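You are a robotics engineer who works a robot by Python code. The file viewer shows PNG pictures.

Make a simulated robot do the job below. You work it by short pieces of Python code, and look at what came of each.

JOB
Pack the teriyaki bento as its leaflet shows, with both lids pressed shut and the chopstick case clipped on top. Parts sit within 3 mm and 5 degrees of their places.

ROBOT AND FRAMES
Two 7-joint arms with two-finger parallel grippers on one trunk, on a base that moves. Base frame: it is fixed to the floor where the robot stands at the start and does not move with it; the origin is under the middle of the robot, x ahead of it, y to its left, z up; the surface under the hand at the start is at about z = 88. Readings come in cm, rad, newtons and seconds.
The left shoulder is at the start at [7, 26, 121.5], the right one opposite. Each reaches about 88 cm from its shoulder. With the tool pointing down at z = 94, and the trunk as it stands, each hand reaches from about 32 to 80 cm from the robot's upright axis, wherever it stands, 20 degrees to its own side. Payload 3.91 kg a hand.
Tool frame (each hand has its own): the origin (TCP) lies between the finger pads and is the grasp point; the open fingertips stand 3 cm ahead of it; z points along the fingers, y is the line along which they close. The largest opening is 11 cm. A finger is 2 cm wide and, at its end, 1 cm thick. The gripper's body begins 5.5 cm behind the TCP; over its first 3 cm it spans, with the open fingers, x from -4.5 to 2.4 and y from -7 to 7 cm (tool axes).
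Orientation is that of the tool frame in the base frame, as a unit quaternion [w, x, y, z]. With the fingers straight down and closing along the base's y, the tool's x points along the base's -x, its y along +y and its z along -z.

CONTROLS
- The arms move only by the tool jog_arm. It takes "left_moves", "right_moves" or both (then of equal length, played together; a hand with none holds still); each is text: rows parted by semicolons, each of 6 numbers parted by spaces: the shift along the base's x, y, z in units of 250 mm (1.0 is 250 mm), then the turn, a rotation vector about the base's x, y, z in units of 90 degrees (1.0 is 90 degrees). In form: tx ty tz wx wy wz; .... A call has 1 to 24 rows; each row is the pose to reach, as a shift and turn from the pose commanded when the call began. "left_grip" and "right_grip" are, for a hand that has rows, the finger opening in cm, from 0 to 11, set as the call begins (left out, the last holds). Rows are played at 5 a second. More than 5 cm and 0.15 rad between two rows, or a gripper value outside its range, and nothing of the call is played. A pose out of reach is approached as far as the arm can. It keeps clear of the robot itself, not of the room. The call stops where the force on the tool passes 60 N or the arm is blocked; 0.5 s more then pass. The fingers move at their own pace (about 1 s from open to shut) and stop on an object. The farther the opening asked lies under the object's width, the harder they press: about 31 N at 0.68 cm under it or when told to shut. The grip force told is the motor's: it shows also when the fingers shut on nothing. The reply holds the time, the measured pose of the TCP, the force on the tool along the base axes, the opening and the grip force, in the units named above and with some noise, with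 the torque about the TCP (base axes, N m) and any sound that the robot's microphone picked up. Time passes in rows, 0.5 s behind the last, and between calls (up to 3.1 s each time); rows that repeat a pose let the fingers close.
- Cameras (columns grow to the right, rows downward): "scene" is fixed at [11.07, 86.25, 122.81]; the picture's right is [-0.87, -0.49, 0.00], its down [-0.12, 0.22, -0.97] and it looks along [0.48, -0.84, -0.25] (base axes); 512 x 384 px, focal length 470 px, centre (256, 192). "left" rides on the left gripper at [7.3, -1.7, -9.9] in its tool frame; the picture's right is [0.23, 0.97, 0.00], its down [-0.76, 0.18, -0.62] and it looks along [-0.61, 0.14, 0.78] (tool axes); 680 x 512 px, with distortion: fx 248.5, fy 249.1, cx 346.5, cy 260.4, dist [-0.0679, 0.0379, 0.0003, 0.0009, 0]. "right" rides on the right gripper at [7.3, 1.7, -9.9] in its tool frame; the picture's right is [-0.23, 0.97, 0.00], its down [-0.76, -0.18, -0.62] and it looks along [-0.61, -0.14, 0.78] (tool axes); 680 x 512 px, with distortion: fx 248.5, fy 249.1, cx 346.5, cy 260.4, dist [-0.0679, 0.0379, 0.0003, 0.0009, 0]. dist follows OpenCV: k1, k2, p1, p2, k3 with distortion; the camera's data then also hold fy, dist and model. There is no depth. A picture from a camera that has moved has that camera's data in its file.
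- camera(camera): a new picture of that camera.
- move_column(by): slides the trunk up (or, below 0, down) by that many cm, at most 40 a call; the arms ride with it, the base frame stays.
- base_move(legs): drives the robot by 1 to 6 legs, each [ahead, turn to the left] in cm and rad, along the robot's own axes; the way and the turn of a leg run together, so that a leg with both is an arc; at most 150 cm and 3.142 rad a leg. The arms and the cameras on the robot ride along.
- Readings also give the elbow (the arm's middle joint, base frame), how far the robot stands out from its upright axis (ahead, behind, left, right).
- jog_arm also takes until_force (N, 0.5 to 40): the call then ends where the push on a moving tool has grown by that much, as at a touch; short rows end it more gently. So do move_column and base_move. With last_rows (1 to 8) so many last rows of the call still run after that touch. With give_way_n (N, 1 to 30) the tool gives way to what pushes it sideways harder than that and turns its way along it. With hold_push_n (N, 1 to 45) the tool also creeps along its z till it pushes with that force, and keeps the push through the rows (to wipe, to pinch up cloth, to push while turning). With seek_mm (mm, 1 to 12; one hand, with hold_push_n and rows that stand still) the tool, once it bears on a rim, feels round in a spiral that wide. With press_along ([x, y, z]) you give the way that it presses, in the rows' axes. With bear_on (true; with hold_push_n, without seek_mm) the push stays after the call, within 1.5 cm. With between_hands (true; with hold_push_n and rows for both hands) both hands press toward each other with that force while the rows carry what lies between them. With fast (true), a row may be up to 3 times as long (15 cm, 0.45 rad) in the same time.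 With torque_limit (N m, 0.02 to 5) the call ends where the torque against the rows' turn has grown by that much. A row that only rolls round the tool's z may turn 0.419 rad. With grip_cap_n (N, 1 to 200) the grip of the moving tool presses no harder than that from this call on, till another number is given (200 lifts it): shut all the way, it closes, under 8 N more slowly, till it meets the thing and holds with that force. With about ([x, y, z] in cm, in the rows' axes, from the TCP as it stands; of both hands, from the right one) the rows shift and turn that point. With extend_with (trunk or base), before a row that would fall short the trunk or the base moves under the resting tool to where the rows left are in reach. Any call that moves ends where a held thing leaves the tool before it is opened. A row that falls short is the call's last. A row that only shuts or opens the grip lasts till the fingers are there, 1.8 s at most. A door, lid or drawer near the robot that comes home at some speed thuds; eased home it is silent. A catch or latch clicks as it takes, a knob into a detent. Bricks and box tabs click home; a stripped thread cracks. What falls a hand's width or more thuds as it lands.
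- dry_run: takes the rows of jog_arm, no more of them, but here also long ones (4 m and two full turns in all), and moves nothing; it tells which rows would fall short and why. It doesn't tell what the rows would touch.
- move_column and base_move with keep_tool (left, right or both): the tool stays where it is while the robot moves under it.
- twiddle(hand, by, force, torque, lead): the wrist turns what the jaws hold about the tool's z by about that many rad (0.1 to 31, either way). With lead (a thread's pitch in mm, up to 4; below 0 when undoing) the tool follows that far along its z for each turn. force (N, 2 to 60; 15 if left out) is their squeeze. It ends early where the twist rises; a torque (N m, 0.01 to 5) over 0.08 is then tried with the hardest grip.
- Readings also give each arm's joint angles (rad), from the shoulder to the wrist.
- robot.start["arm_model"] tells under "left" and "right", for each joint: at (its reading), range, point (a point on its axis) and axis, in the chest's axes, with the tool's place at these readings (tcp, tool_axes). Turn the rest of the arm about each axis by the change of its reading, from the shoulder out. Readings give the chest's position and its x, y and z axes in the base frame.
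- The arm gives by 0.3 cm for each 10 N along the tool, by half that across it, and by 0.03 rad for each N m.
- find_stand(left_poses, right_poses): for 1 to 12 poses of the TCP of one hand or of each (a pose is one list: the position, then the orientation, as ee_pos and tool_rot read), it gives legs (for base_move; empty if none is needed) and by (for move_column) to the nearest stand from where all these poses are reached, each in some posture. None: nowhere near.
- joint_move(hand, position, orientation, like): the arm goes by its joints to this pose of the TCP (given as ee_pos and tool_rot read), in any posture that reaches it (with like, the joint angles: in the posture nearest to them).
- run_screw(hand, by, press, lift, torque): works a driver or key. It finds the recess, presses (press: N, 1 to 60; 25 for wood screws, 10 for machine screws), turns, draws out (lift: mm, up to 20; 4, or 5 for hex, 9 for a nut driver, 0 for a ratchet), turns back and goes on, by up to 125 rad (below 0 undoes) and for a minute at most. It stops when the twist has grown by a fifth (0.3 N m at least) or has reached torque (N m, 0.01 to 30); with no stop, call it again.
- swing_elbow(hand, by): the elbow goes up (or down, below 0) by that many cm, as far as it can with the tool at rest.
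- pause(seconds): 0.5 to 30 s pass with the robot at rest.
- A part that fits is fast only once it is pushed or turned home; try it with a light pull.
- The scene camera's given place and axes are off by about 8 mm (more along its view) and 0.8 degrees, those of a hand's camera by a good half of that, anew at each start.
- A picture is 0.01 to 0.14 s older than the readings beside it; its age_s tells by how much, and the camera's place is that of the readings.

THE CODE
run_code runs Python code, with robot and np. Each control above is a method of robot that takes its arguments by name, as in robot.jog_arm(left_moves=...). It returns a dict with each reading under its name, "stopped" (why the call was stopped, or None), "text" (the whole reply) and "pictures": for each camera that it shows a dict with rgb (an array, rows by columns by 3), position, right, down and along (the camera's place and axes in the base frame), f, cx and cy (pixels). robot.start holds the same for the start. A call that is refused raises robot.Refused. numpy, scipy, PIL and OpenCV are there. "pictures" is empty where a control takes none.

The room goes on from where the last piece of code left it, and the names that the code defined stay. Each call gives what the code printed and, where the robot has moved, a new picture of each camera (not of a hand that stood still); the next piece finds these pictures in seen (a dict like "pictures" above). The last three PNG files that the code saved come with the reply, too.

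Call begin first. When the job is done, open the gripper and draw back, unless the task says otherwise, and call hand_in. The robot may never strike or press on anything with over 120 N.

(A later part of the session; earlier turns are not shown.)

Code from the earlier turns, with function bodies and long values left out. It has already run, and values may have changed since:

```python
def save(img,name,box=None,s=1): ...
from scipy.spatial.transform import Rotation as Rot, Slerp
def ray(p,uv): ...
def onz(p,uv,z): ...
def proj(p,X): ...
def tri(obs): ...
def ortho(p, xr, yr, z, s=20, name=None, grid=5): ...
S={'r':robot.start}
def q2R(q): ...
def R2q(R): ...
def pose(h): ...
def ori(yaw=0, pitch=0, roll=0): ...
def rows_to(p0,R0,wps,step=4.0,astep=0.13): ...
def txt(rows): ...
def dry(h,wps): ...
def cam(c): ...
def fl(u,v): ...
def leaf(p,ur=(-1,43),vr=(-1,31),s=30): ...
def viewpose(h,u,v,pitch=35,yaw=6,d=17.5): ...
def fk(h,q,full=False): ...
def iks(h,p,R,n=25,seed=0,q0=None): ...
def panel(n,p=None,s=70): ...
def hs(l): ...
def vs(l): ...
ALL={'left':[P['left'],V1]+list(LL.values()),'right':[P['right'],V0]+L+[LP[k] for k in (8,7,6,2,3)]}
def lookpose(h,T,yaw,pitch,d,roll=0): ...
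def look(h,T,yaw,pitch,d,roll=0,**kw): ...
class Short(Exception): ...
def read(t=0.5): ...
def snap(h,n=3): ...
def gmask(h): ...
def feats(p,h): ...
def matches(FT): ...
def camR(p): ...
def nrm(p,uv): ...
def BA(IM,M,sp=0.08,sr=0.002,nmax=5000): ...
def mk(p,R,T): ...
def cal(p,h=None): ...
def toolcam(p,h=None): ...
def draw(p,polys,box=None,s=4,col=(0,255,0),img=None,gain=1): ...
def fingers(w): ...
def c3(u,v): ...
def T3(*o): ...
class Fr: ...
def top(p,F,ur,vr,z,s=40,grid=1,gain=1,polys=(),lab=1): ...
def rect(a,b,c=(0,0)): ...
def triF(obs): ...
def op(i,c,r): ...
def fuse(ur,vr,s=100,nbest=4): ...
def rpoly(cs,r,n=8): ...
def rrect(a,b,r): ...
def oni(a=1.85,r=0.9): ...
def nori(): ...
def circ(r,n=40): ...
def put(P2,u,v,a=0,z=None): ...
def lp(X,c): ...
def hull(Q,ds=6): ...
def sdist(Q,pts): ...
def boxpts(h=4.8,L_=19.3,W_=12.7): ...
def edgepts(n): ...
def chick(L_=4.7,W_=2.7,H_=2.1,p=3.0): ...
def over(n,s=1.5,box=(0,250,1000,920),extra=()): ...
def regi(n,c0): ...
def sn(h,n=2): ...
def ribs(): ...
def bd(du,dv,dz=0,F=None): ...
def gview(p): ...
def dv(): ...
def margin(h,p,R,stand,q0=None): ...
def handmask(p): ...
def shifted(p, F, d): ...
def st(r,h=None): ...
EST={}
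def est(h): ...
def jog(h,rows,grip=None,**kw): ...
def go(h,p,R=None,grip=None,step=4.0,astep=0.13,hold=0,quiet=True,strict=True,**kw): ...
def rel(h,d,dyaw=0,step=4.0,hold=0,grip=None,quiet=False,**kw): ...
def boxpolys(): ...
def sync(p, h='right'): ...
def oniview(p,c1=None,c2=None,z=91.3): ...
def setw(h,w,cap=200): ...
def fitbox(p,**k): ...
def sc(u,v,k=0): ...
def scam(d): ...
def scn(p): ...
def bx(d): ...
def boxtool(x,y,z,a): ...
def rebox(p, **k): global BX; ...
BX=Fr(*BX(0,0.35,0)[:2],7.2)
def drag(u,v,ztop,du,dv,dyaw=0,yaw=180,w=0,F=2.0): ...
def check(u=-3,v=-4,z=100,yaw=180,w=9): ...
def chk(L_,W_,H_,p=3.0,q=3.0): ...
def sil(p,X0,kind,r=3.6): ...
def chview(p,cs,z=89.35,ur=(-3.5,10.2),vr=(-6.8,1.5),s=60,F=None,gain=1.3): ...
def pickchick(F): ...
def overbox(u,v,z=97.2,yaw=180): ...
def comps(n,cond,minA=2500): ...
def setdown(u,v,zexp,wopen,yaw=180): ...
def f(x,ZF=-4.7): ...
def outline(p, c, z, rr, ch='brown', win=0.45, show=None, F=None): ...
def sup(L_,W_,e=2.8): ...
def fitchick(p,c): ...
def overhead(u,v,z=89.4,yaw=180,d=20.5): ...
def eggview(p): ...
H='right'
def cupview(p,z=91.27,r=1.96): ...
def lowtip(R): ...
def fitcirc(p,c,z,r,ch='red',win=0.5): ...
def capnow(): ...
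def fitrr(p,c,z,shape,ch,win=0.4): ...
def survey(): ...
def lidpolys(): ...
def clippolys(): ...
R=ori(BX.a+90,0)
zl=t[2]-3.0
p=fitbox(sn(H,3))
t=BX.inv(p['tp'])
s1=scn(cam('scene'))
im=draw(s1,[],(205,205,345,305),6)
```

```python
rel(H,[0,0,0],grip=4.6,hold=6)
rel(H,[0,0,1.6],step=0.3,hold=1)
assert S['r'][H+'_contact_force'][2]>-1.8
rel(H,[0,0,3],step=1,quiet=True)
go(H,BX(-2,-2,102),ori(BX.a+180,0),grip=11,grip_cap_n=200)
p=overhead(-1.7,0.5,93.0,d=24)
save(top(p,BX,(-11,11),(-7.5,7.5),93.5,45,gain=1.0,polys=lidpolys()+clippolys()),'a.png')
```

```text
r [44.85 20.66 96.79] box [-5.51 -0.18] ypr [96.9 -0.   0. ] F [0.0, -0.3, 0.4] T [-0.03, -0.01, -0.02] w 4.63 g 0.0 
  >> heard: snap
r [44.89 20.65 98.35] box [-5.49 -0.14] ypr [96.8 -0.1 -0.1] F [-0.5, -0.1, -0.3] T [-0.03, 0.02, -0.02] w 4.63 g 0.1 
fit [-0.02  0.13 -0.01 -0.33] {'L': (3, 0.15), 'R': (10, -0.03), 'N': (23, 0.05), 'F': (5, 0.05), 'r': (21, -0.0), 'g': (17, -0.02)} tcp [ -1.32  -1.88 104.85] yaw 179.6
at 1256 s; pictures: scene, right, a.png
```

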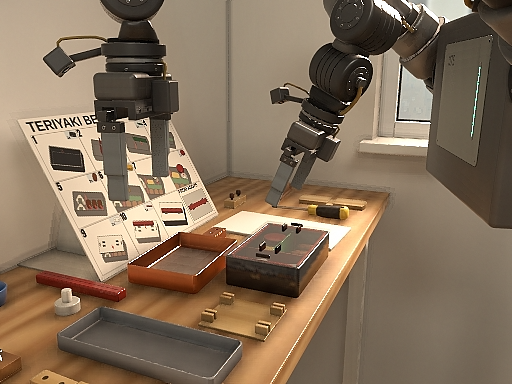

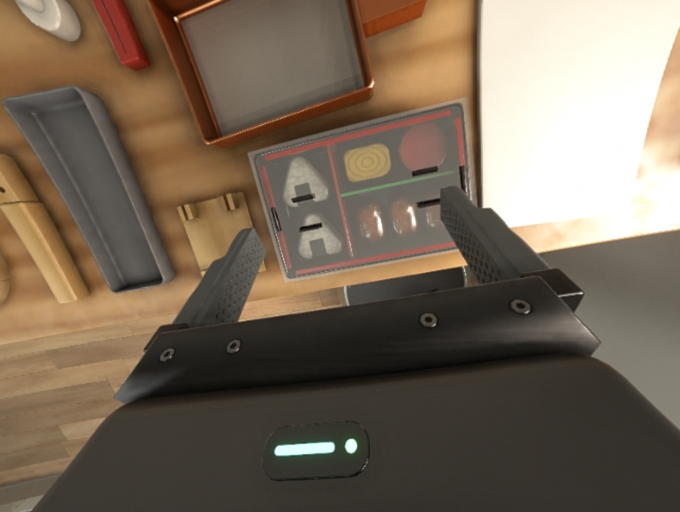

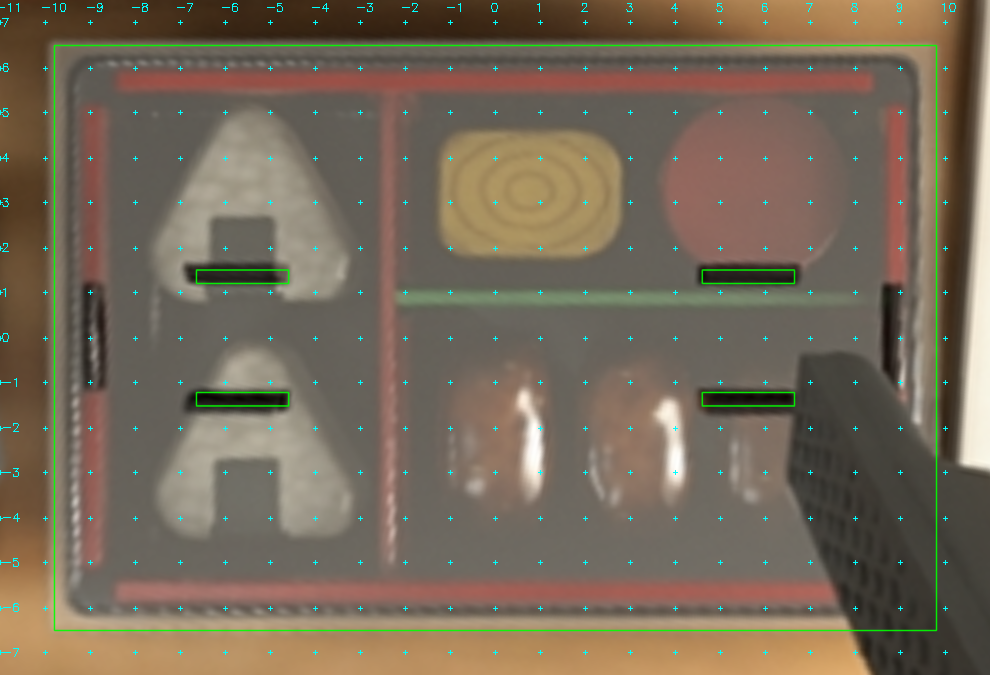

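```python
print(rebox(cal(ALL['right'][-1])),BX)
go(H,BX(0,0,102),ori(BX.a+180,0)); setw(H,0,15)
def press(u,v,n=6,z=93.5,yaw=180,dz=0.18):
    R=ori(BX.a+yaw,0)
    go(H,BX(u,v,max(z+5.5,est(H)[0][2])),R); go(H,BX(u,v,z+3.7),R,step=0.8,hold=1)
    rel(H,[0,0,-1.3],step=0.07,until_force=2.5,quiet=True); z0=pose(H)[0][2]
    r=rel(H,[0,0,-dz*n],step=0.08,hold=3,quiet=True); z1=pose(H)[0][2]; F_=r[H+'_contact_force'][2]; snd=[l for l in r['text'].split('\n') if 'heard' in l]
    r=rel(H,[0,0,dz*n+0.3],step=0.15,quiet=True); snd+=[l for l in r['text'].split('\n') if 'heard' in l]
    rel(H,[0,0,2.2],step=1,quiet=True); print((u,v),'touch %.2f pressed %.2f at %.0f N'%(z0-3,z1-3,F_),snd)
press(0,0,7)
for u,v in [(7,4.2),(-7,-4.2),(7,-4.2),(-7,4.2)]: press(u,v,5)
```

```text
[-0.016  0.133 -0.01  -0.326] Fr(45.537,15.177,7.02)
r [45.48 15.1  96.66] box [ 0.07 -0.07] ypr [187.    0.1  -0. ] F [-0.6, 0.8, 0.6] T [0.01, 0.03, -0.03] w 0.0 g 18.2 | STOP stopped in row 12 (right hand): the force on the tool changed by as mu
(0, 0) touch 93.66 pressed 93.65 at 31 N []
r [50.57  8.82 96.54] box [6.92 4.22] ypr [186.9   0.    0.5] F [-0.6, 0.5, -0.9] T [-0.01, 0.01, 0.03] w 0.0 g 18.0 | STOP stopped in row 12 (right hand): the force on the tool changed by as mu
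(7, 4.2) touch 93.54 pressed 93.53 at 23 N []
r [40.61 21.65 96.59] box [-7.03 -4.1 ] ypr [186.9   0.1  -0. ] F [0.6, -0.3, -0.7] T [0.0, 0.0, 0.02] w 0.0 g 18.2 | STOP stopped in row 12 (right hand): the force on the tool changed by as mu
(-7, -4.2) touch 93.59 pressed 93.57 at 24 N []
r [42.4   7.59 96.55] box [ 7.15 -4.04] ypr [186.8  -0.   -0.1] F [-0.3, 0.0, 1.2] T [-0.02, -0.02, 0.02] w 0.0 g 18.4 | STOP stopped in row 12 (right hand): the force on the tool changed by as mu
(7, -4.2) touch 93.55 pressed 93.53 at 27 N []
r [48.86 22.76 96.63] box [-7.12  4.22] ypr [186.9  -0.   -0.1] F [0.8, -0.8, 0.4] T [-0.01, 0.01, 0.03] w 0.0 g 18.2 | STOP stopped in row 11 (right hand): the force on the tool changed by as mu
(-7, 4.2) touch 93.63 pressed 93.62 at 22 N []
at 1320 s; pictures: scene, right
```

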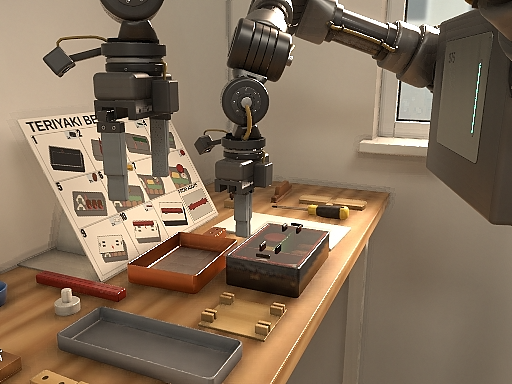

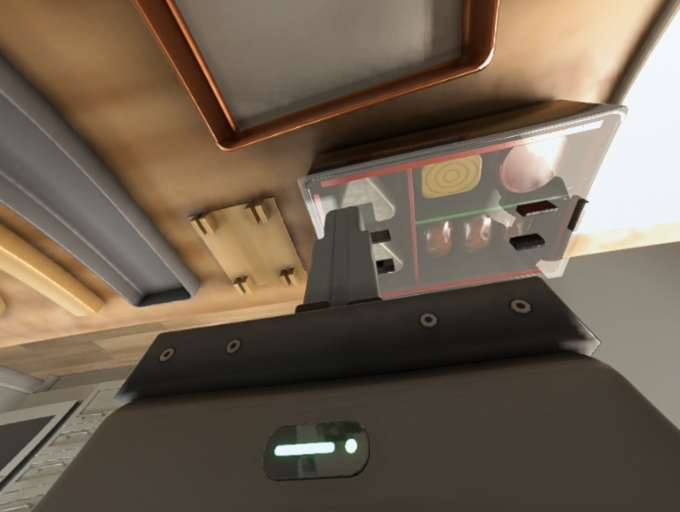

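```python
st(read(0.5))
p0,R0=est('right')
go('right',p0+[0,0,7],R0)
go('right',[55,-14,110],R0,quiet=False)
```

```text
l [ 49.38  45.08 111.97] box [-29.21   7.47] ypr [199.6   0.3   0.2] F [0.5, -0.2, 0.2] T [0.02, 0.02, -0.03] w 10.94 g 0.0 
r [48.92 22.71 99.14] box [-7.06  4.28] ypr [187.   -0.   -0.2] F [0.7, 0.7, -0.5] T [0.02, -0.01, 0.01] w 0.0 g 18.0 
r [ 55.18 -13.97 110.  ] box [30.11  6.01] ypr [187.   -0.1   0. ] F [0.6, 0.0, 0.0] T [0.0, 0.01, -0.03] w 0.0 g 18.0
at 1325 s; pictures: scene, right
```

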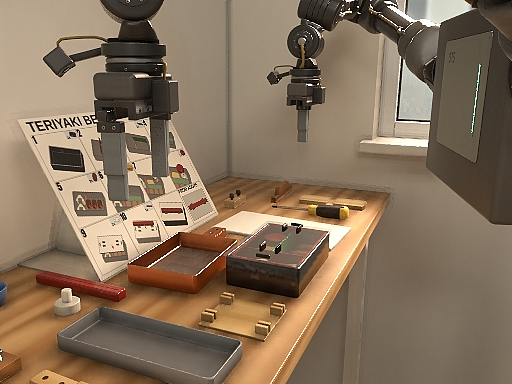

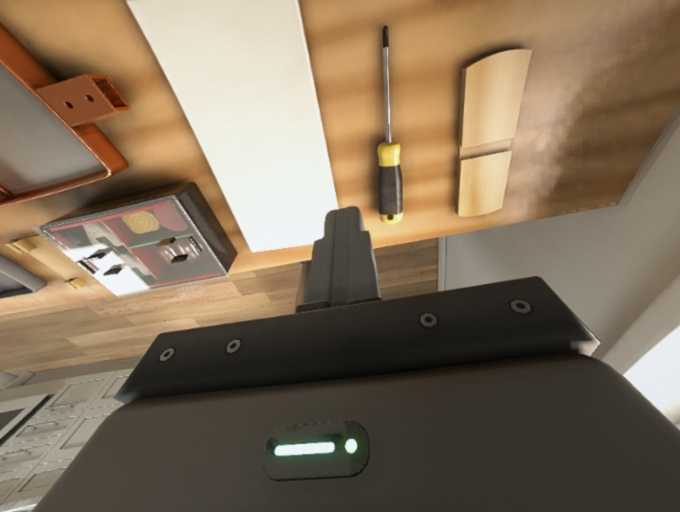

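```python
for stand in [(7.21,3.03,22.9,121.7),(7.2,3,10,121.7),(7.2,3,0,121.7),(10,4,10,121.7),(10,4,0,121.7),(7.2,3,10,117),(7.2,3,0,117),(7.2,3,22.9,115),(10,4,22.9,117),(12,5,22.9,119)]:
    print(stand,[margin('left',np.array(p,float),ori(y),stand) for p,y in [((69.5,39.4,91.5),187),((69.5,39.4,100),187),((75,40,100),187),(BX(0,0,96.8),97),(BX(0,0,96.8),277),(BX(6,0,98),187),(BX(-6,0,98),187)]])
print(S['r']['text'])
```

```text
(7.21, 3.03, 22.9, 121.7) [np.float64(-1.8), np.float64(-1.7), np.float64(-5.8), 0.26, 0.26, 0.11, 0.41]
(7.2, 3, 10, 121.7) [0.3, 0.26, np.float64(-1.6), 0.41, 0.41, 0.33, 0.3]
(7.2, 3, 0, 121.7) [0.3, 0.27, 0.18, 0.23, 0.23, 0.36, 0.12]
(10, 4, 10, 121.7) [0.32, 0.3, 0.06, 0.32, 0.32, 0.3, 0.21]
(10, 4, 0, 121.7) [0.31, 0.27, 0.26, 0.15, 0.15, 0.29, 0.03]
(7.2, 3, 10, 117) [0.3, 0.18, np.float64(-2.0), 0.39, 0.39, 0.35, 0.29]
(7.2, 3, 0, 117) [0.28, 0.25, 0.07, 0.21, 0.21, 0.34, 0.11]
(7.2, 3, 22.9, 115) [np.float64(-1.7), np.float64(-2.3), np.float64(-6.2), 0.28, 0.29, 0.14, 0.43]
(10, 4, 22.9, 117) [0.06, 0.0, np.float64(-3.9), 0.27, 0.27, 0.13, 0.42]
(12, 5, 22.9, 119) [0.3, 0.21, np.float64(-2.2), 0.24, 0.24, 0.1, 0.36]
t: 1324.9
left_ee_pos: [49.39, 45.09, 111.95]
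left_tool_rot: [0.002, 0.985, 0.17, -0.002]
left_contact_force: [-0.3, 0.3, -0.4]
left_torque: [0.03, -0.02, 0.02]
left_grip_width: 10.94
left_grasp_force: 0.2
left_joint angles: [2.197, 0.412, -2.129, 1.663, -1.237, 0.545, -0.447]
left_elbow: [26.26, 53.05, 142.49]
right_ee_pos: [55.18, -13.97, 110.0]
right_tool_rot: [0.0, 0.998, 0.061, 0.001]
right_contact_force: [0.6, 0.0, 0.0]
right_torque: [0.0, 0.01, -0.03]
right_grip_width: 0.0
right_grasp_force: 18.0
right_joint angles: [2.421, 0.925, -2.166, 2.395, -1.299, 0.41, 0.084]
right_elbow: [51.24, -37.5, 140.09]
right joints allow a turn about the tool's z of: [2.793, -2.967]
trunk travel left (down, up): [-73.9, 20.1]
robot x, y, heading: [7.2, 3.03, 0.4]
stands out: [65.1, 28.4, 46.7, 62.4]
chest position: [7.4, 3.13, 122.98]
chest axes: [[0.9215, 0.3884, -0.0003], [-0.3884, 0.9215, -0.0002], [0.0002, 0.0004, 1.0]]
at 1325 s; pictures: none, as the robot has not moved
```

```python
p0,R0=est('right')
r=go('right',[54,-1,113],R0,quiet=False)
e=np.array(r['right_elbow']); c=np.array([7.2,3.03,0])
print(e, Rot.from_euler('z',-0.22).apply(e-c)+c, r['stands out'] if 'stands out' in r else '')
print(robot.start['right_elbow'], robot.start.get('stands out'))
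```

```text
r [ 54.25  -0.8  112.63] box [16.92  6.7 ] ypr [187.    0.    0.1] F [0.9, 0.6, -1.3] T [-0.01, 0.01, 0.0] w 0.0 g 18.2 
[ 54.24 -24.91 145.02] [ 47.009 -34.502 145.02 ] [65.2, 28.4, 46.8, 51.3]
[35.04, -25.92, 147.18] [53.0, 28.4, 55.5, 32.9]
at 1326 s; pictures: scene, right
```

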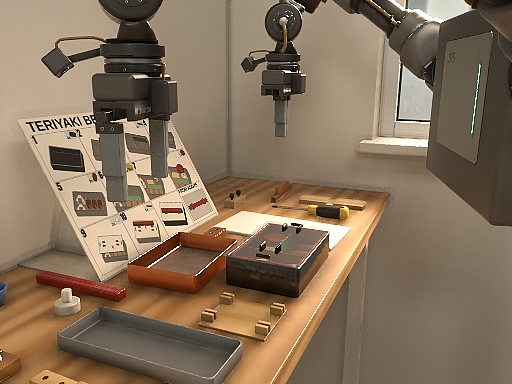

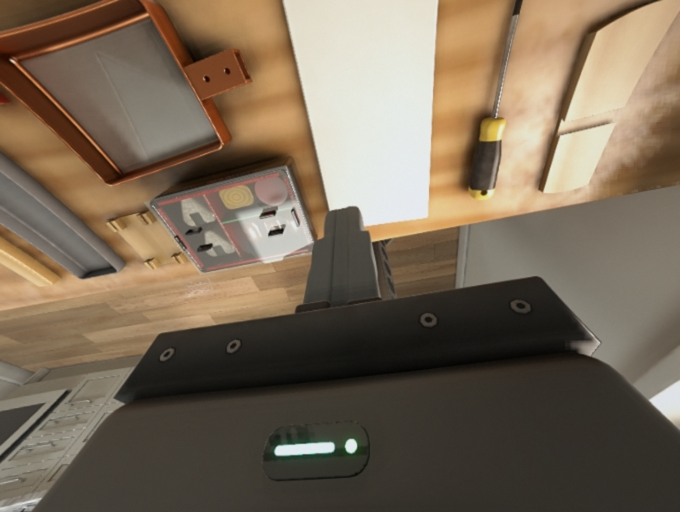

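```python
r=robot.base_move(legs=[[0,-0.22]]); st(r); EST.clear()
print(r['robot x, y, heading'], r['right_elbow'], r['left_elbow'])
H='left'
```

```text
l [ 57.46  34.82 112.14] box [-18.04  14.23] ypr [186.9   0.2   0.2] F [-0.1, -0.1, 0.1] T [-0.02, -0.03, 0.0] w 10.94 g 0.1 
r [ 52.01 -11.36 112.49] box [27.13  3.18] ypr [174.2  -0.1  -0.1] F [0.0, 0.2, 0.3] T [0.0, 0.0, -0.03] w 0.0 g 17.9 
[7.39, 3.08, 0.175] [46.56, -34.49, 144.92] [36.55, 47.61, 142.44]
at 1328 s; pictures: scene, right, left
```

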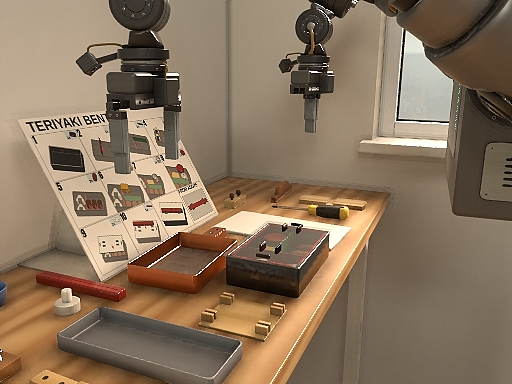

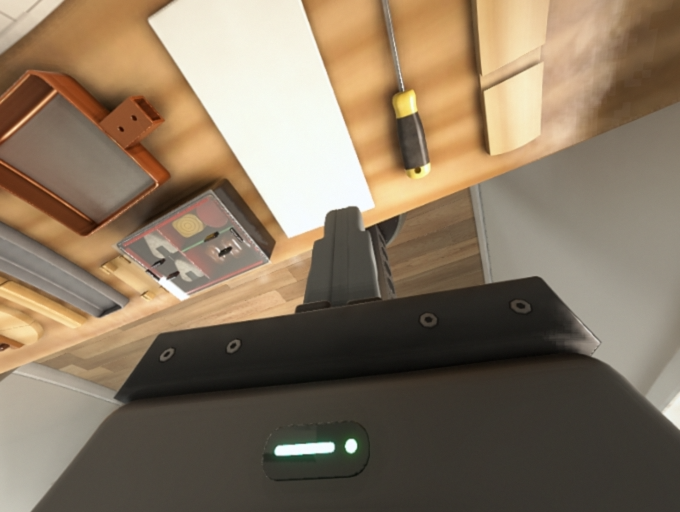

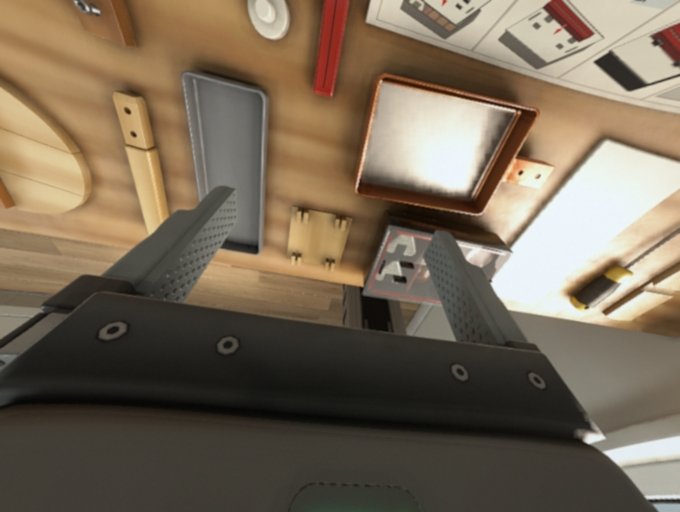

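```python
p_,R=lookpose('left',(69.5,40.0,89.6),187,-23,19); print(p_)
go('left',p_,R,hold=3,quiet=False)
pc1=sn('left',3); print(pc1['position'])
CF=Fr(69.5,39.4,7.0)
print(CF(1,0,0)-CF(0,0,0),CF(0,1,0)-CF(0,0,0))
save(top(pc1,CF,(-7,7),(-11,11),89.6,s=40,gain=1.3),'a.png')
```

```text
[66.907 39.695 96.556]
l [66.75 39.57 96.53] box [-21.62  24.03] ypr [186.7 -23.   -0.3] F [0.7, -0.7, -0.2] T [0.03, 0.0, -0.02] w 10.94 g 0.2 
[ 69.406  41.131 107.805]
[ 0.122 -0.993  0.   ] [0.993 0.122 0.   ]
at 1331 s; pictures: scene, left, a.png
```

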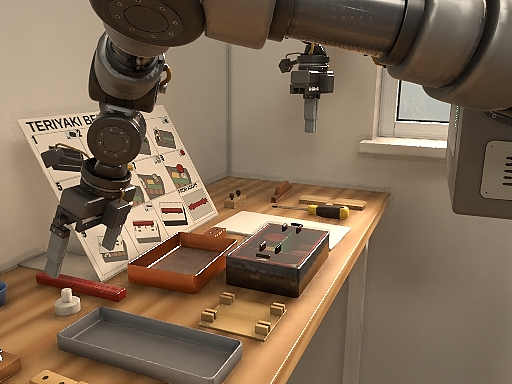

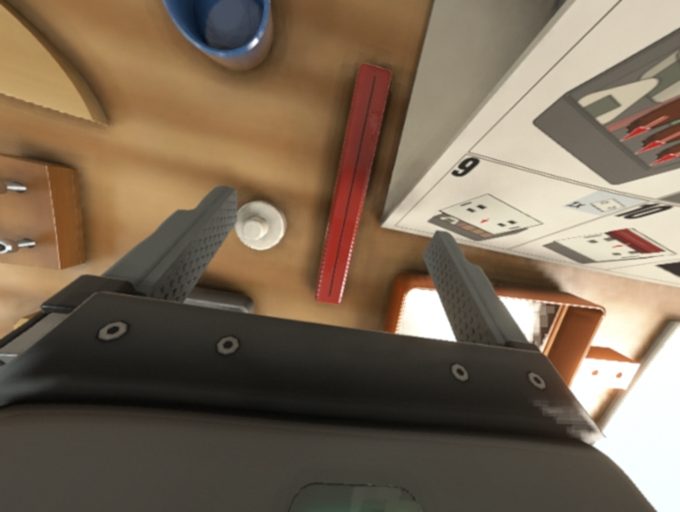

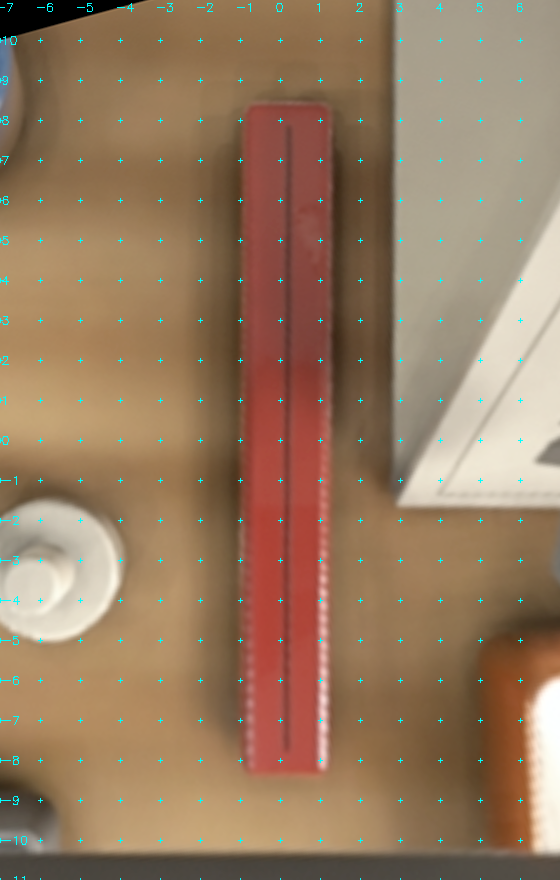

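```python
CF=Fr(*CF(0.17,0.07,0)[:2],7.0)
go('left',CF(0,-4.3,98.0),ori(187,0),hold=2,grip=4.4,grip_cap_n=200,quiet=False)
pc2=sn('left',3); print(pc2['position'])
ims=[top(p,CF,(-3,3),(-10,10),z,s=40,gain=1.3) for z in (89.4,89.8) for p in (pc1,pc2)]
save(hs(ims),'a.png')
```

```text
l [65.43 38.57 97.94] box [-20.79  22.6 ] ypr [186.9   0.2  -0. ] F [-0.3, 0.4, -0.4] T [-0.01, 0.0, 0.03] w 4.38 g 0.1 
[ 72.233  40.67  107.135]
at 1334 s; pictures: scene, left, a.png
```

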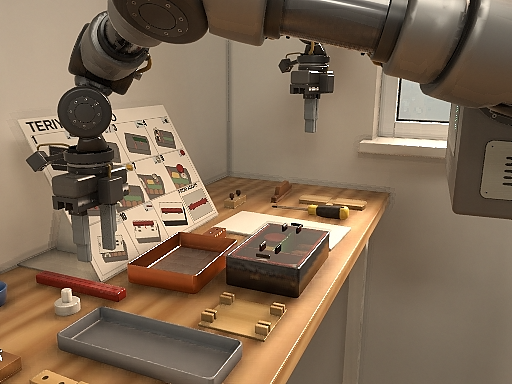

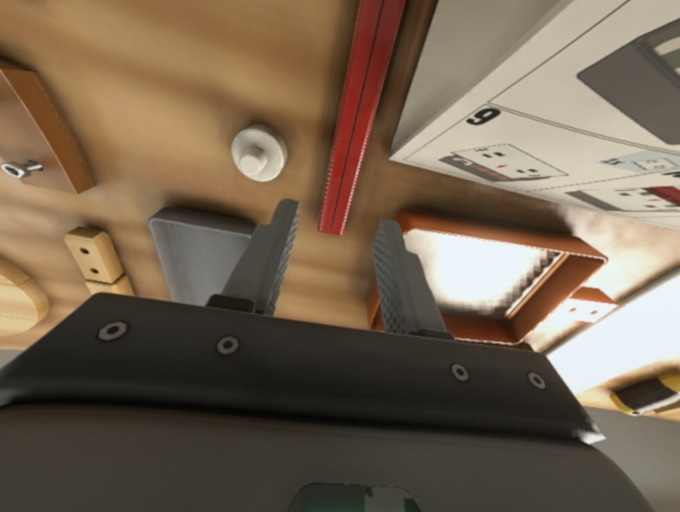

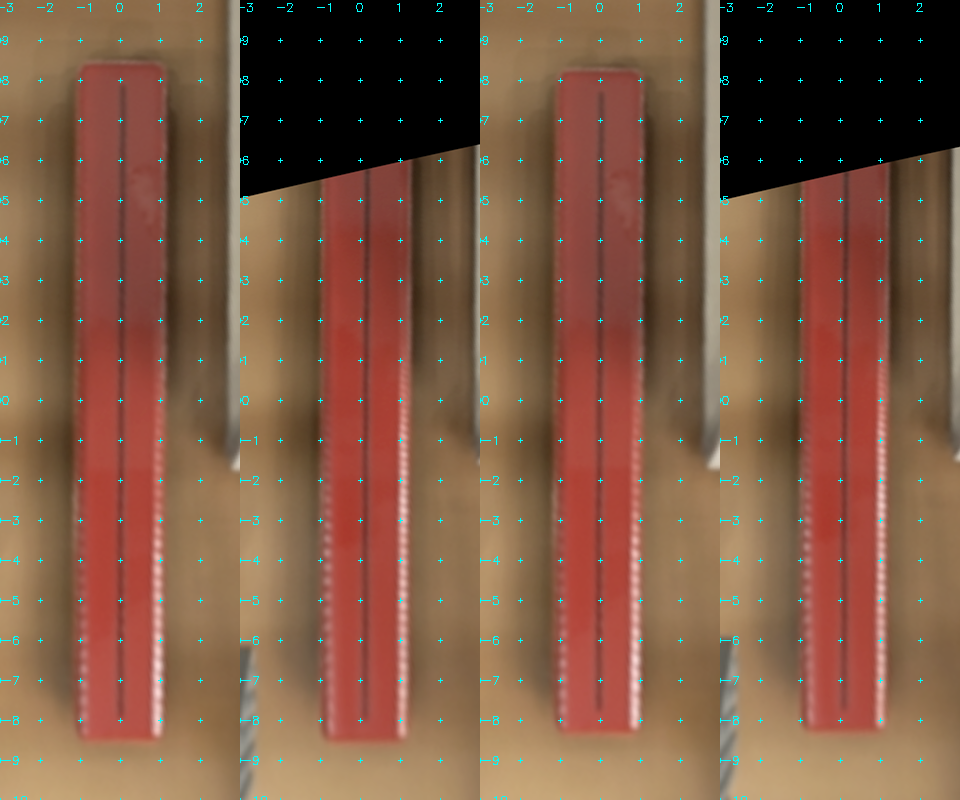

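```python
R=ori(186.7,0)
go('left',CF(0.06,-4.3,94.0),R,step=1.2,hold=1)
r=go('left',CF(0.06,-4.3,91.35),R,step=0.3,hold=1,until_force=4,quiet=False)
pc3=sn('left',2); save(pc3['rgb'],'a.png',(200,60,500,330),3)
```

```text
l [65.34 38.75 91.27] box [-20.98  22.53] ypr [186.9   0.2  -0. ] F [-0.3, 0.2, 0.2] T [0.02, 0.04, 0.04] w 4.38 g 0.1
at 1338 s; pictures: scene, left, a.png
```

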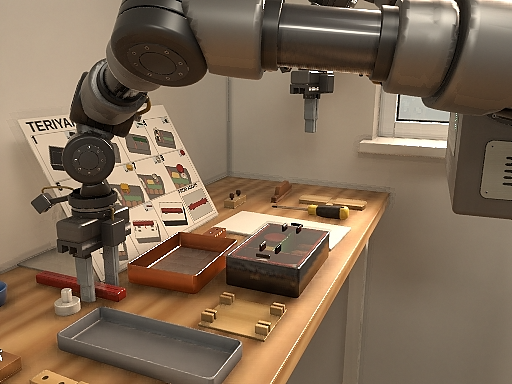

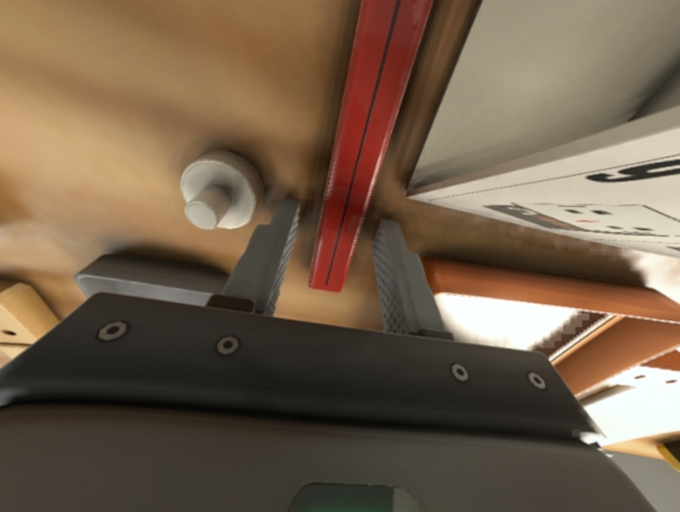

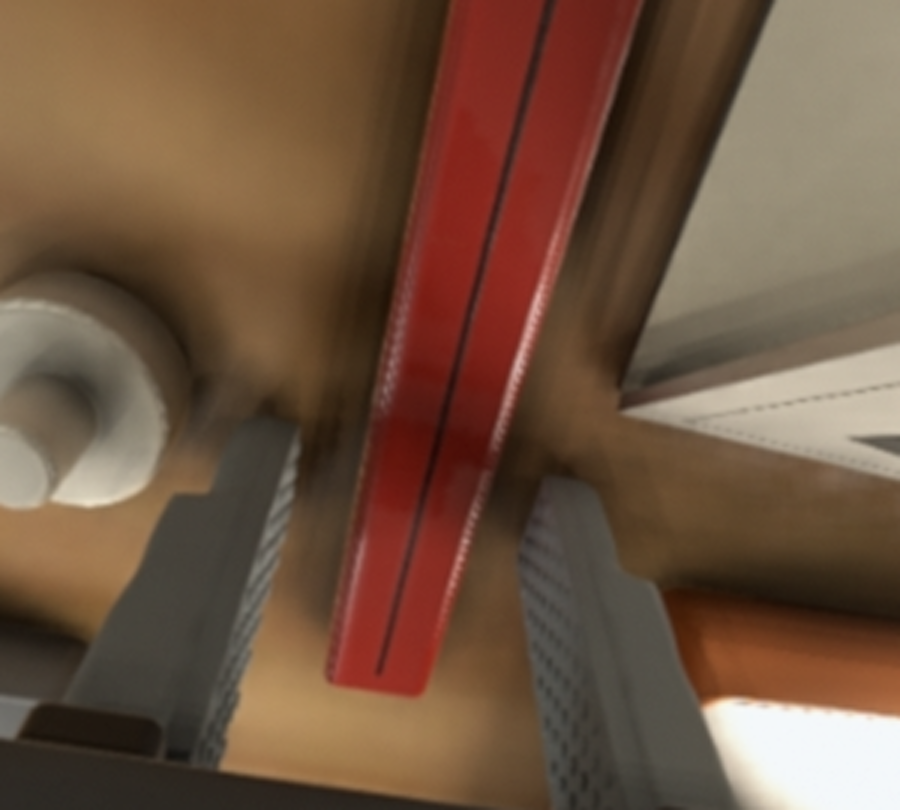

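```python
ims=[top(p,CF,(-3,3),(-10,4),z,s=40,gain=1.3) for z in (89.2,89.4,89.6) for p in (pc1,pc3)]
save(hs(ims),'a.png')
r=jog('left',[np.zeros(6)]*10,0,grip_cap_n=15); st(r,'left'); st(read(0.5),'left')
rel('left',[0,0,0.7],step=0.15,hold=1)
rel('left',CF(0,-8,0)-CF(0,0,0),step=0.8,hold=1)
```

```text
l [65.38 38.61 91.3 ] box [-20.83  22.56] ypr [187.   -0.3   0.1] F [0.1, 0.2, 0.0] T [0.01, -0.07, -0.04] w 2.12 g 14.1 
l [65.38 38.61 91.3 ] box [-20.83  22.56] ypr [187.   -0.3   0.1] F [0.2, -0.4, 0.8] T [0.04, -0.04, 0.01] w 2.12 g 14.2 
l [65.31 38.72 91.97] box [-20.95  22.5 ] ypr [187.   -0.3   0.1] F [-0.4, -0.7, 0.0] T [-0.03, 0.0, 0.02] w 2.12 g 14.0 
l [57.26 37.63 92.06] box [-20.85  14.38] ypr [187.   -0.3   0.1] F [0.9, -0.2, -0.4] T [-0.03, 0.0, 0.02] w 2.12 g 14.6
at 1346 s; pictures: scene, left, a.png
```

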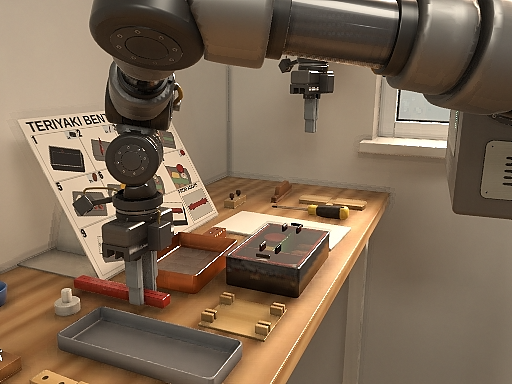

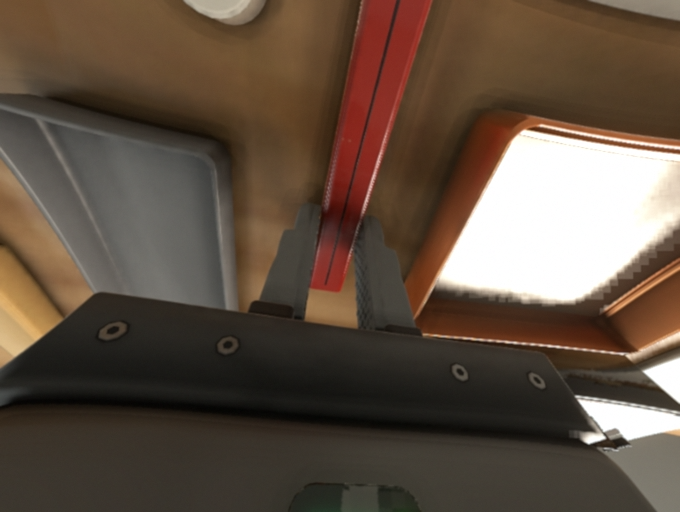

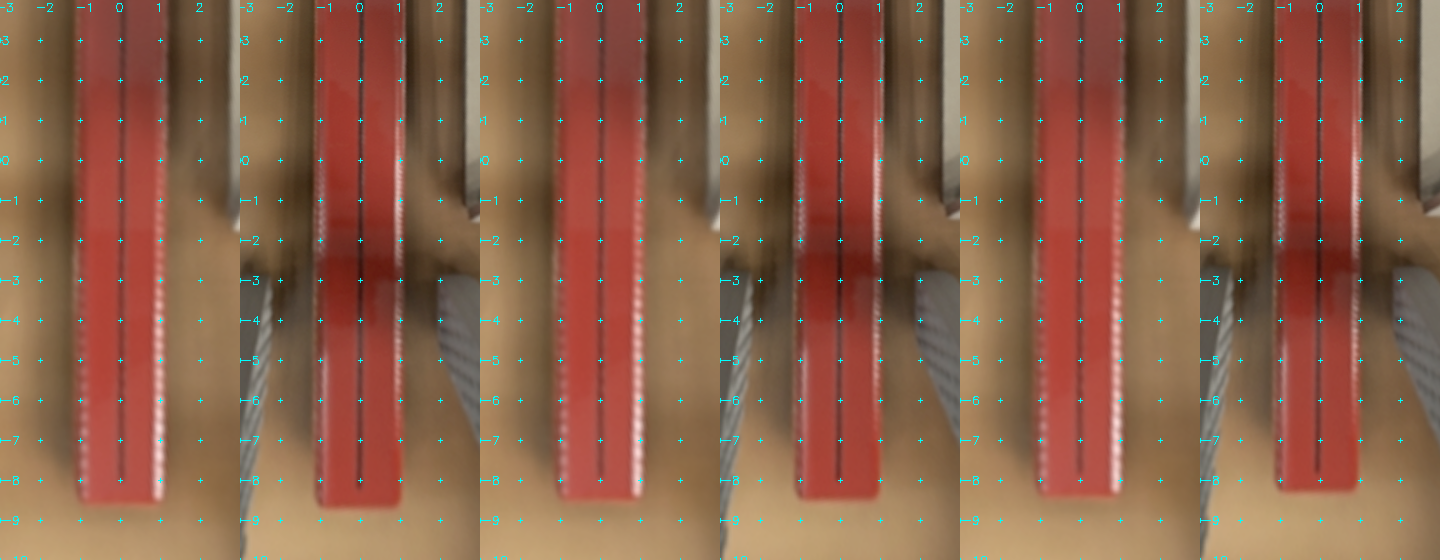

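```python
r=rel('left',[0,0,-0.9],step=0.07,until_force=2.0)
setw('left',3.8,200); st(S['r'],'left')
rel('left',[0,0,0.15],hold=1)
pa=sn('left',3)
CF2=Fr(*CF(0,-8,0)[:2],7.0)
print(CF2.inv(pa['tp']))
rel('left',CF(0,4.3,0)-CF(0,0,0),step=0.8,hold=2)
pb=sn('left',3)
print(CF2.inv(pb['tp']))
save(hs([top(p,CF2,(-3,3),(-10,10),89.4,s=45,gain=1.3,polys=[rect(2.2,17.0)]) for p in (pa,pb)]),'a.png')
```

```text
l [57.51 37.84 91.4 ] box [-21.03  14.65] ypr [187.   -0.3   0.1] F [-0.5, -0.4, -0.7] T [-0.02, -0.03, -0.01] w 2.12 g 14.0 | STOP stopped in row 12 (left hand): the force on the tool changed by as muc
l [57.53 37.85 91.37] box [-21.04  14.67] ypr [187.   -0.3   0.1] F [-1.0, 0.5, 0.1] T [0.0, 0.0, -0.01] w 3.84 g 0.0 
l [57.36 37.69 91.56] box [-20.9   14.48] ypr [187.   -0.3   0.1] F [-0.6, 1.4, 0.4] T [-0.01, -0.02, -0.01] w 3.84 g 0.0 
[ 0.059 -4.319 91.507]
l [61.64 38.2  91.57] box [-20.88  18.79] ypr [186.9  -0.3   0.1] F [-1.0, -0.6, -0.1] T [0.02, -0.01, 0.01] w 3.84 g 0.0 
[ 0.075  0.003 91.499]
at 1355 s; pictures: scene, left, a.png
```

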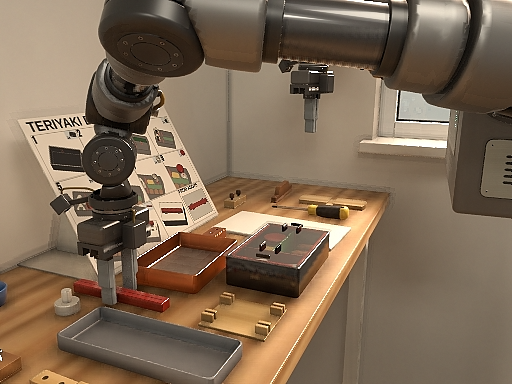

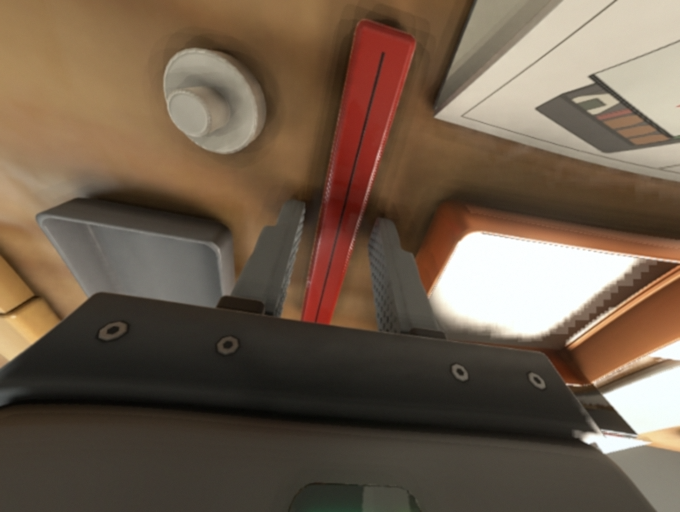

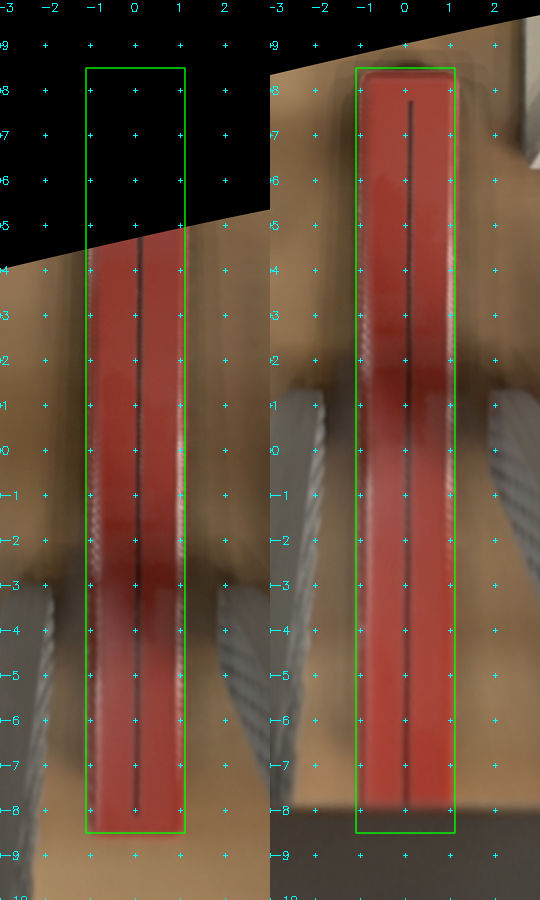

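```python
rel('left',CF(0,-0.08,0)-CF(0,0,0)+[0,0,-0.08],hold=2)
r=jog('left',[np.zeros(6)]*9,0,grip_cap_n=22); st(read(0.5),'left')
pg=sn('left',3); print(CF2.inv(pg['tp']), pg['tp'])
rel('left',[0,0,1.0],step=0.2,hold=1)
rel('left',[0,0,9],step=1.5,hold=2)
ph=sn('left',3)
class TF:
    # frame riding with the tool: u along tool y, v along tool x, z given as depth along tool z
    def __init__(s,p): s.p=p['tp']; s.R=p['tR'].as_matrix()
    def __call__(s,u,v,z):
        u,v,z=np.broadcast_arrays(u,v,z); return s.p+np.stack([v,u,z],-1)@s.R.T
zt=pg['tp'][2]-89.4; print(zt)
save(hs([top(p,TF(p),(-3,3),(-10,10),zt,s=45,gain=1.3,polys=[rect(2.2,17.0)]) for p in (pg,ph)]),'a.png')
```

```text
l [61.53 38.3  91.34] box [-21.   18.7] ypr [187.   -0.3   0.1] F [0.6, 0.2, 0.0] T [0.04, 0.02, -0.01] w 3.84 g 0.0 
l [61.58 38.31 91.38] box [-21.    18.75] ypr [187.   -0.3   0.1] F [0.1, -0.3, 0.0] T [0.0, -0.02, 0.0] w 2.11 g 20.4 
[-0.073 -0.012 91.384] [61.629 38.336 91.384]
l [61.74 38.17 92.42] box [-20.84  18.89] ypr [187.   -0.3   0.1] F [-0.1, -0.2, -0.5] T [-0.02, 0.05, -0.03] w 2.11 g 20.5 
l [ 61.64  38.25 101.22] box [-20.93  18.8 ] ypr [187.   -0.2   0.2] F [-0.4, -0.4, 0.0] T [-0.02, -0.03, -0.01] w 2.11 g 19.6 
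1.9839511806399344
at 1365 s; pictures: scene, left, a.png
```

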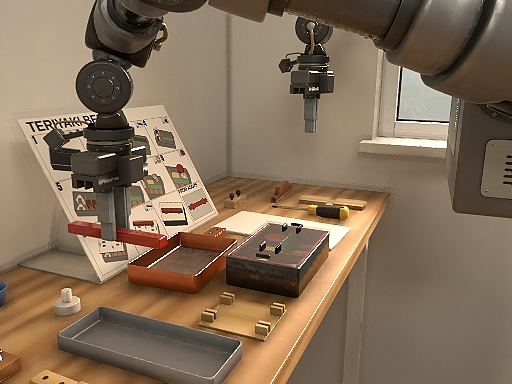

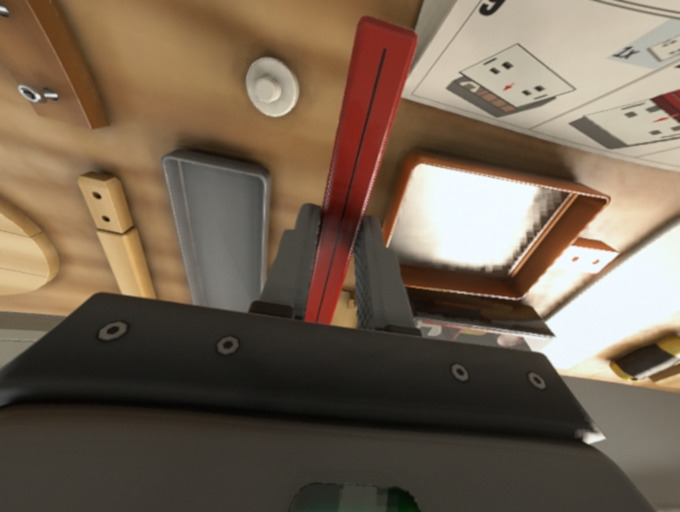

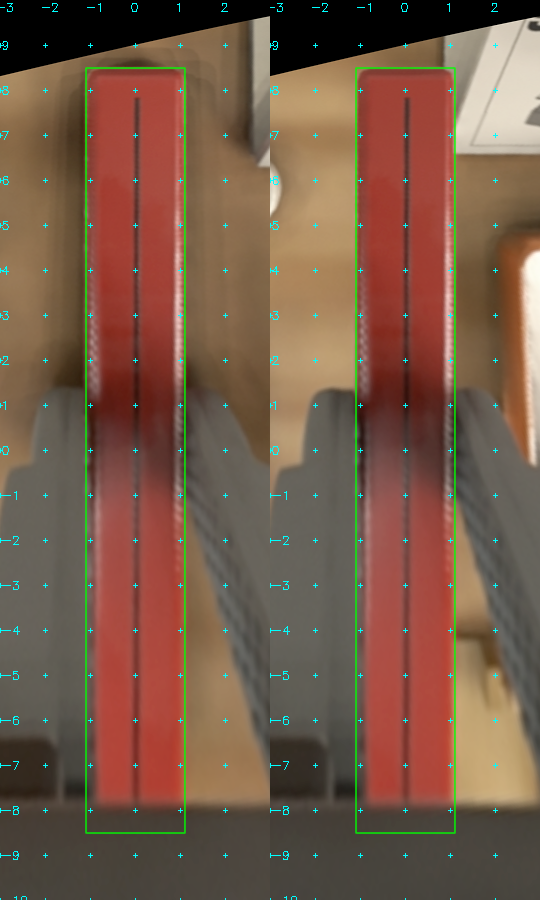

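```python
go('left',[52,27,103],ori(187,0),step=2.5)
go('left',BX(0,0,102),ori(BX.a+90,0),step=2.0,astep=0.12,hold=2,quiet=False)
p1=sn('left',3)
save(top(p1,BX,(-11,11),(-8,8),93.6,s=45,gain=1.4,polys=lidpolys()),'a.png')
save(top(p1,BX,(-11,11),(-4,4),94.6,s=45,gain=1.4,polys=clippolys()),'b.png')
```

```text
l [ 45.54  15.01 102.15] box [ 0.17 -0.02] ypr [97.   0.1 -0.2] F [-0.5, 0.9, -0.9] T [0.03, 0.0, 0.03] w 2.11 g 20.4
at 1372 s; pictures: scene, left, a.png, b.png
```

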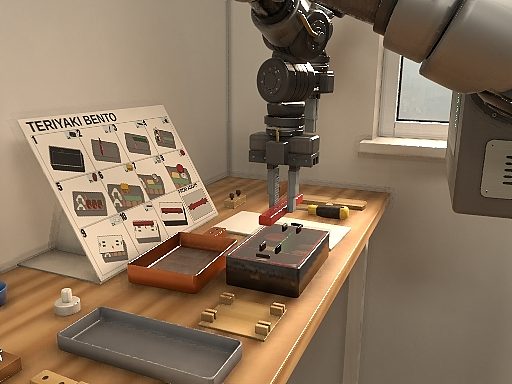

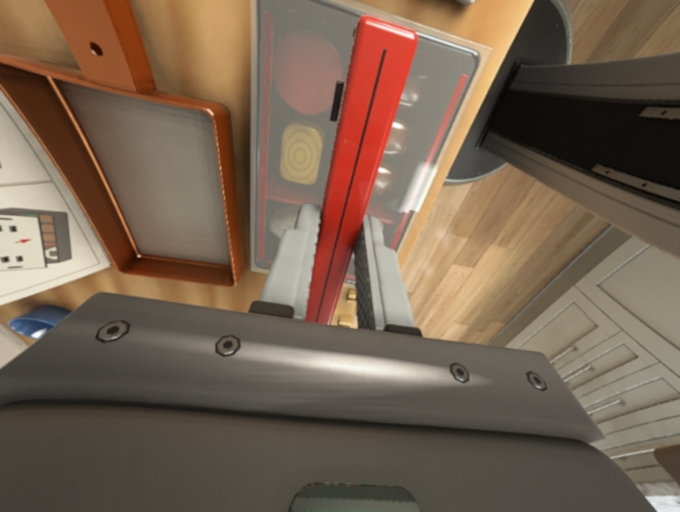

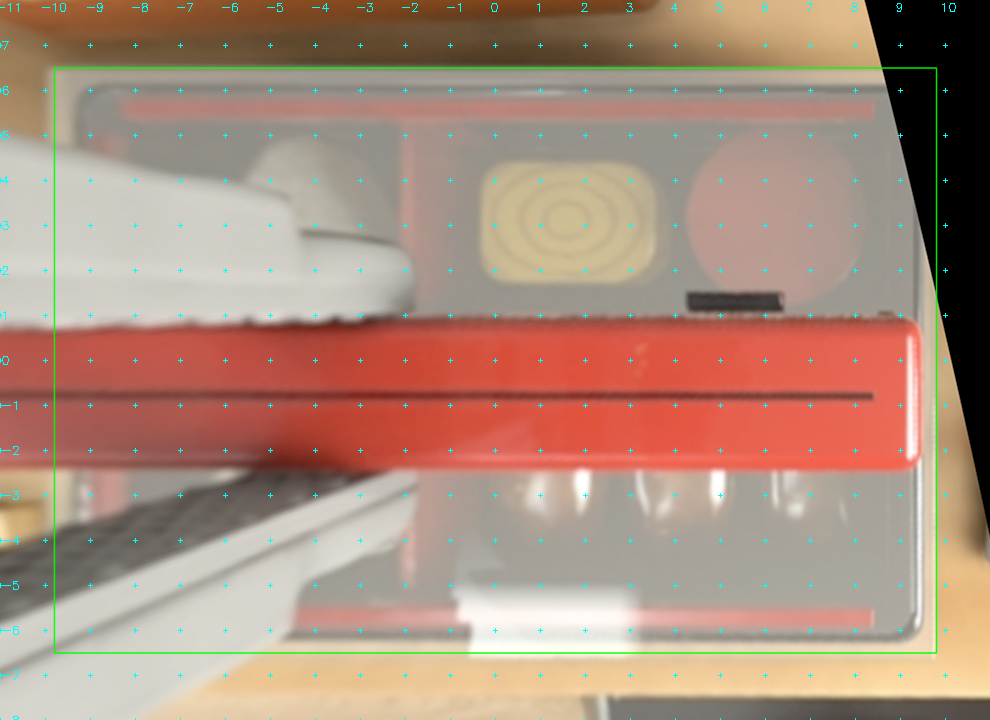

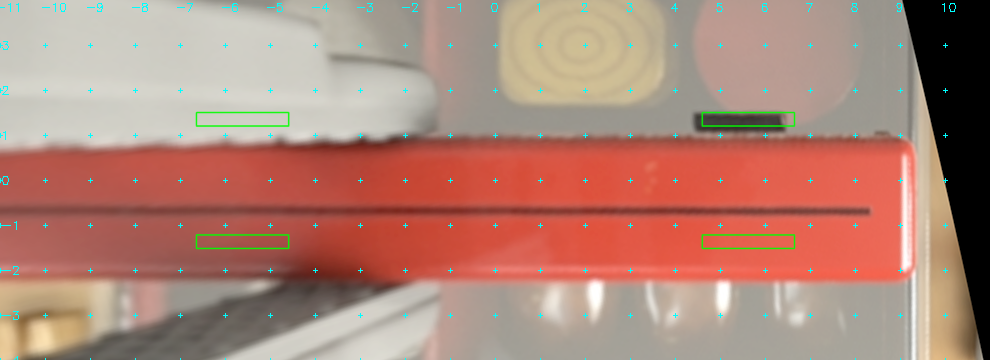

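```python
go('left',BX(0,-4.2,100.5),ori(BX.a+90,0),step=1.0,hold=3,quiet=False)
p2=sn('left',4); print(BX.inv(p2['tp']),BX.inv(p2['position']))
save(top(p2,BX,(-11,11),(-4,8),93.6,s=60,gain=1.4,polys=lidpolys()),'a.png')
save(top(p2,BX,(-11,11),(-4,4),94.6,s=60,gain=1.4,polys=clippolys()),'b.png')
```

```text
l [ 41.46  14.7  100.7 ] box [-0.03 -4.1 ] ypr [97.  -0.1  0.2] F [-0.8, -1.3, -0.2] T [0.0, 0.0, 0.01] w 2.11 g 21.0 
[ -0.043  -4.114 100.649] [  6.934  -2.865 109.932]
at 1375 s; pictures: scene, left, a.png, b.png
```

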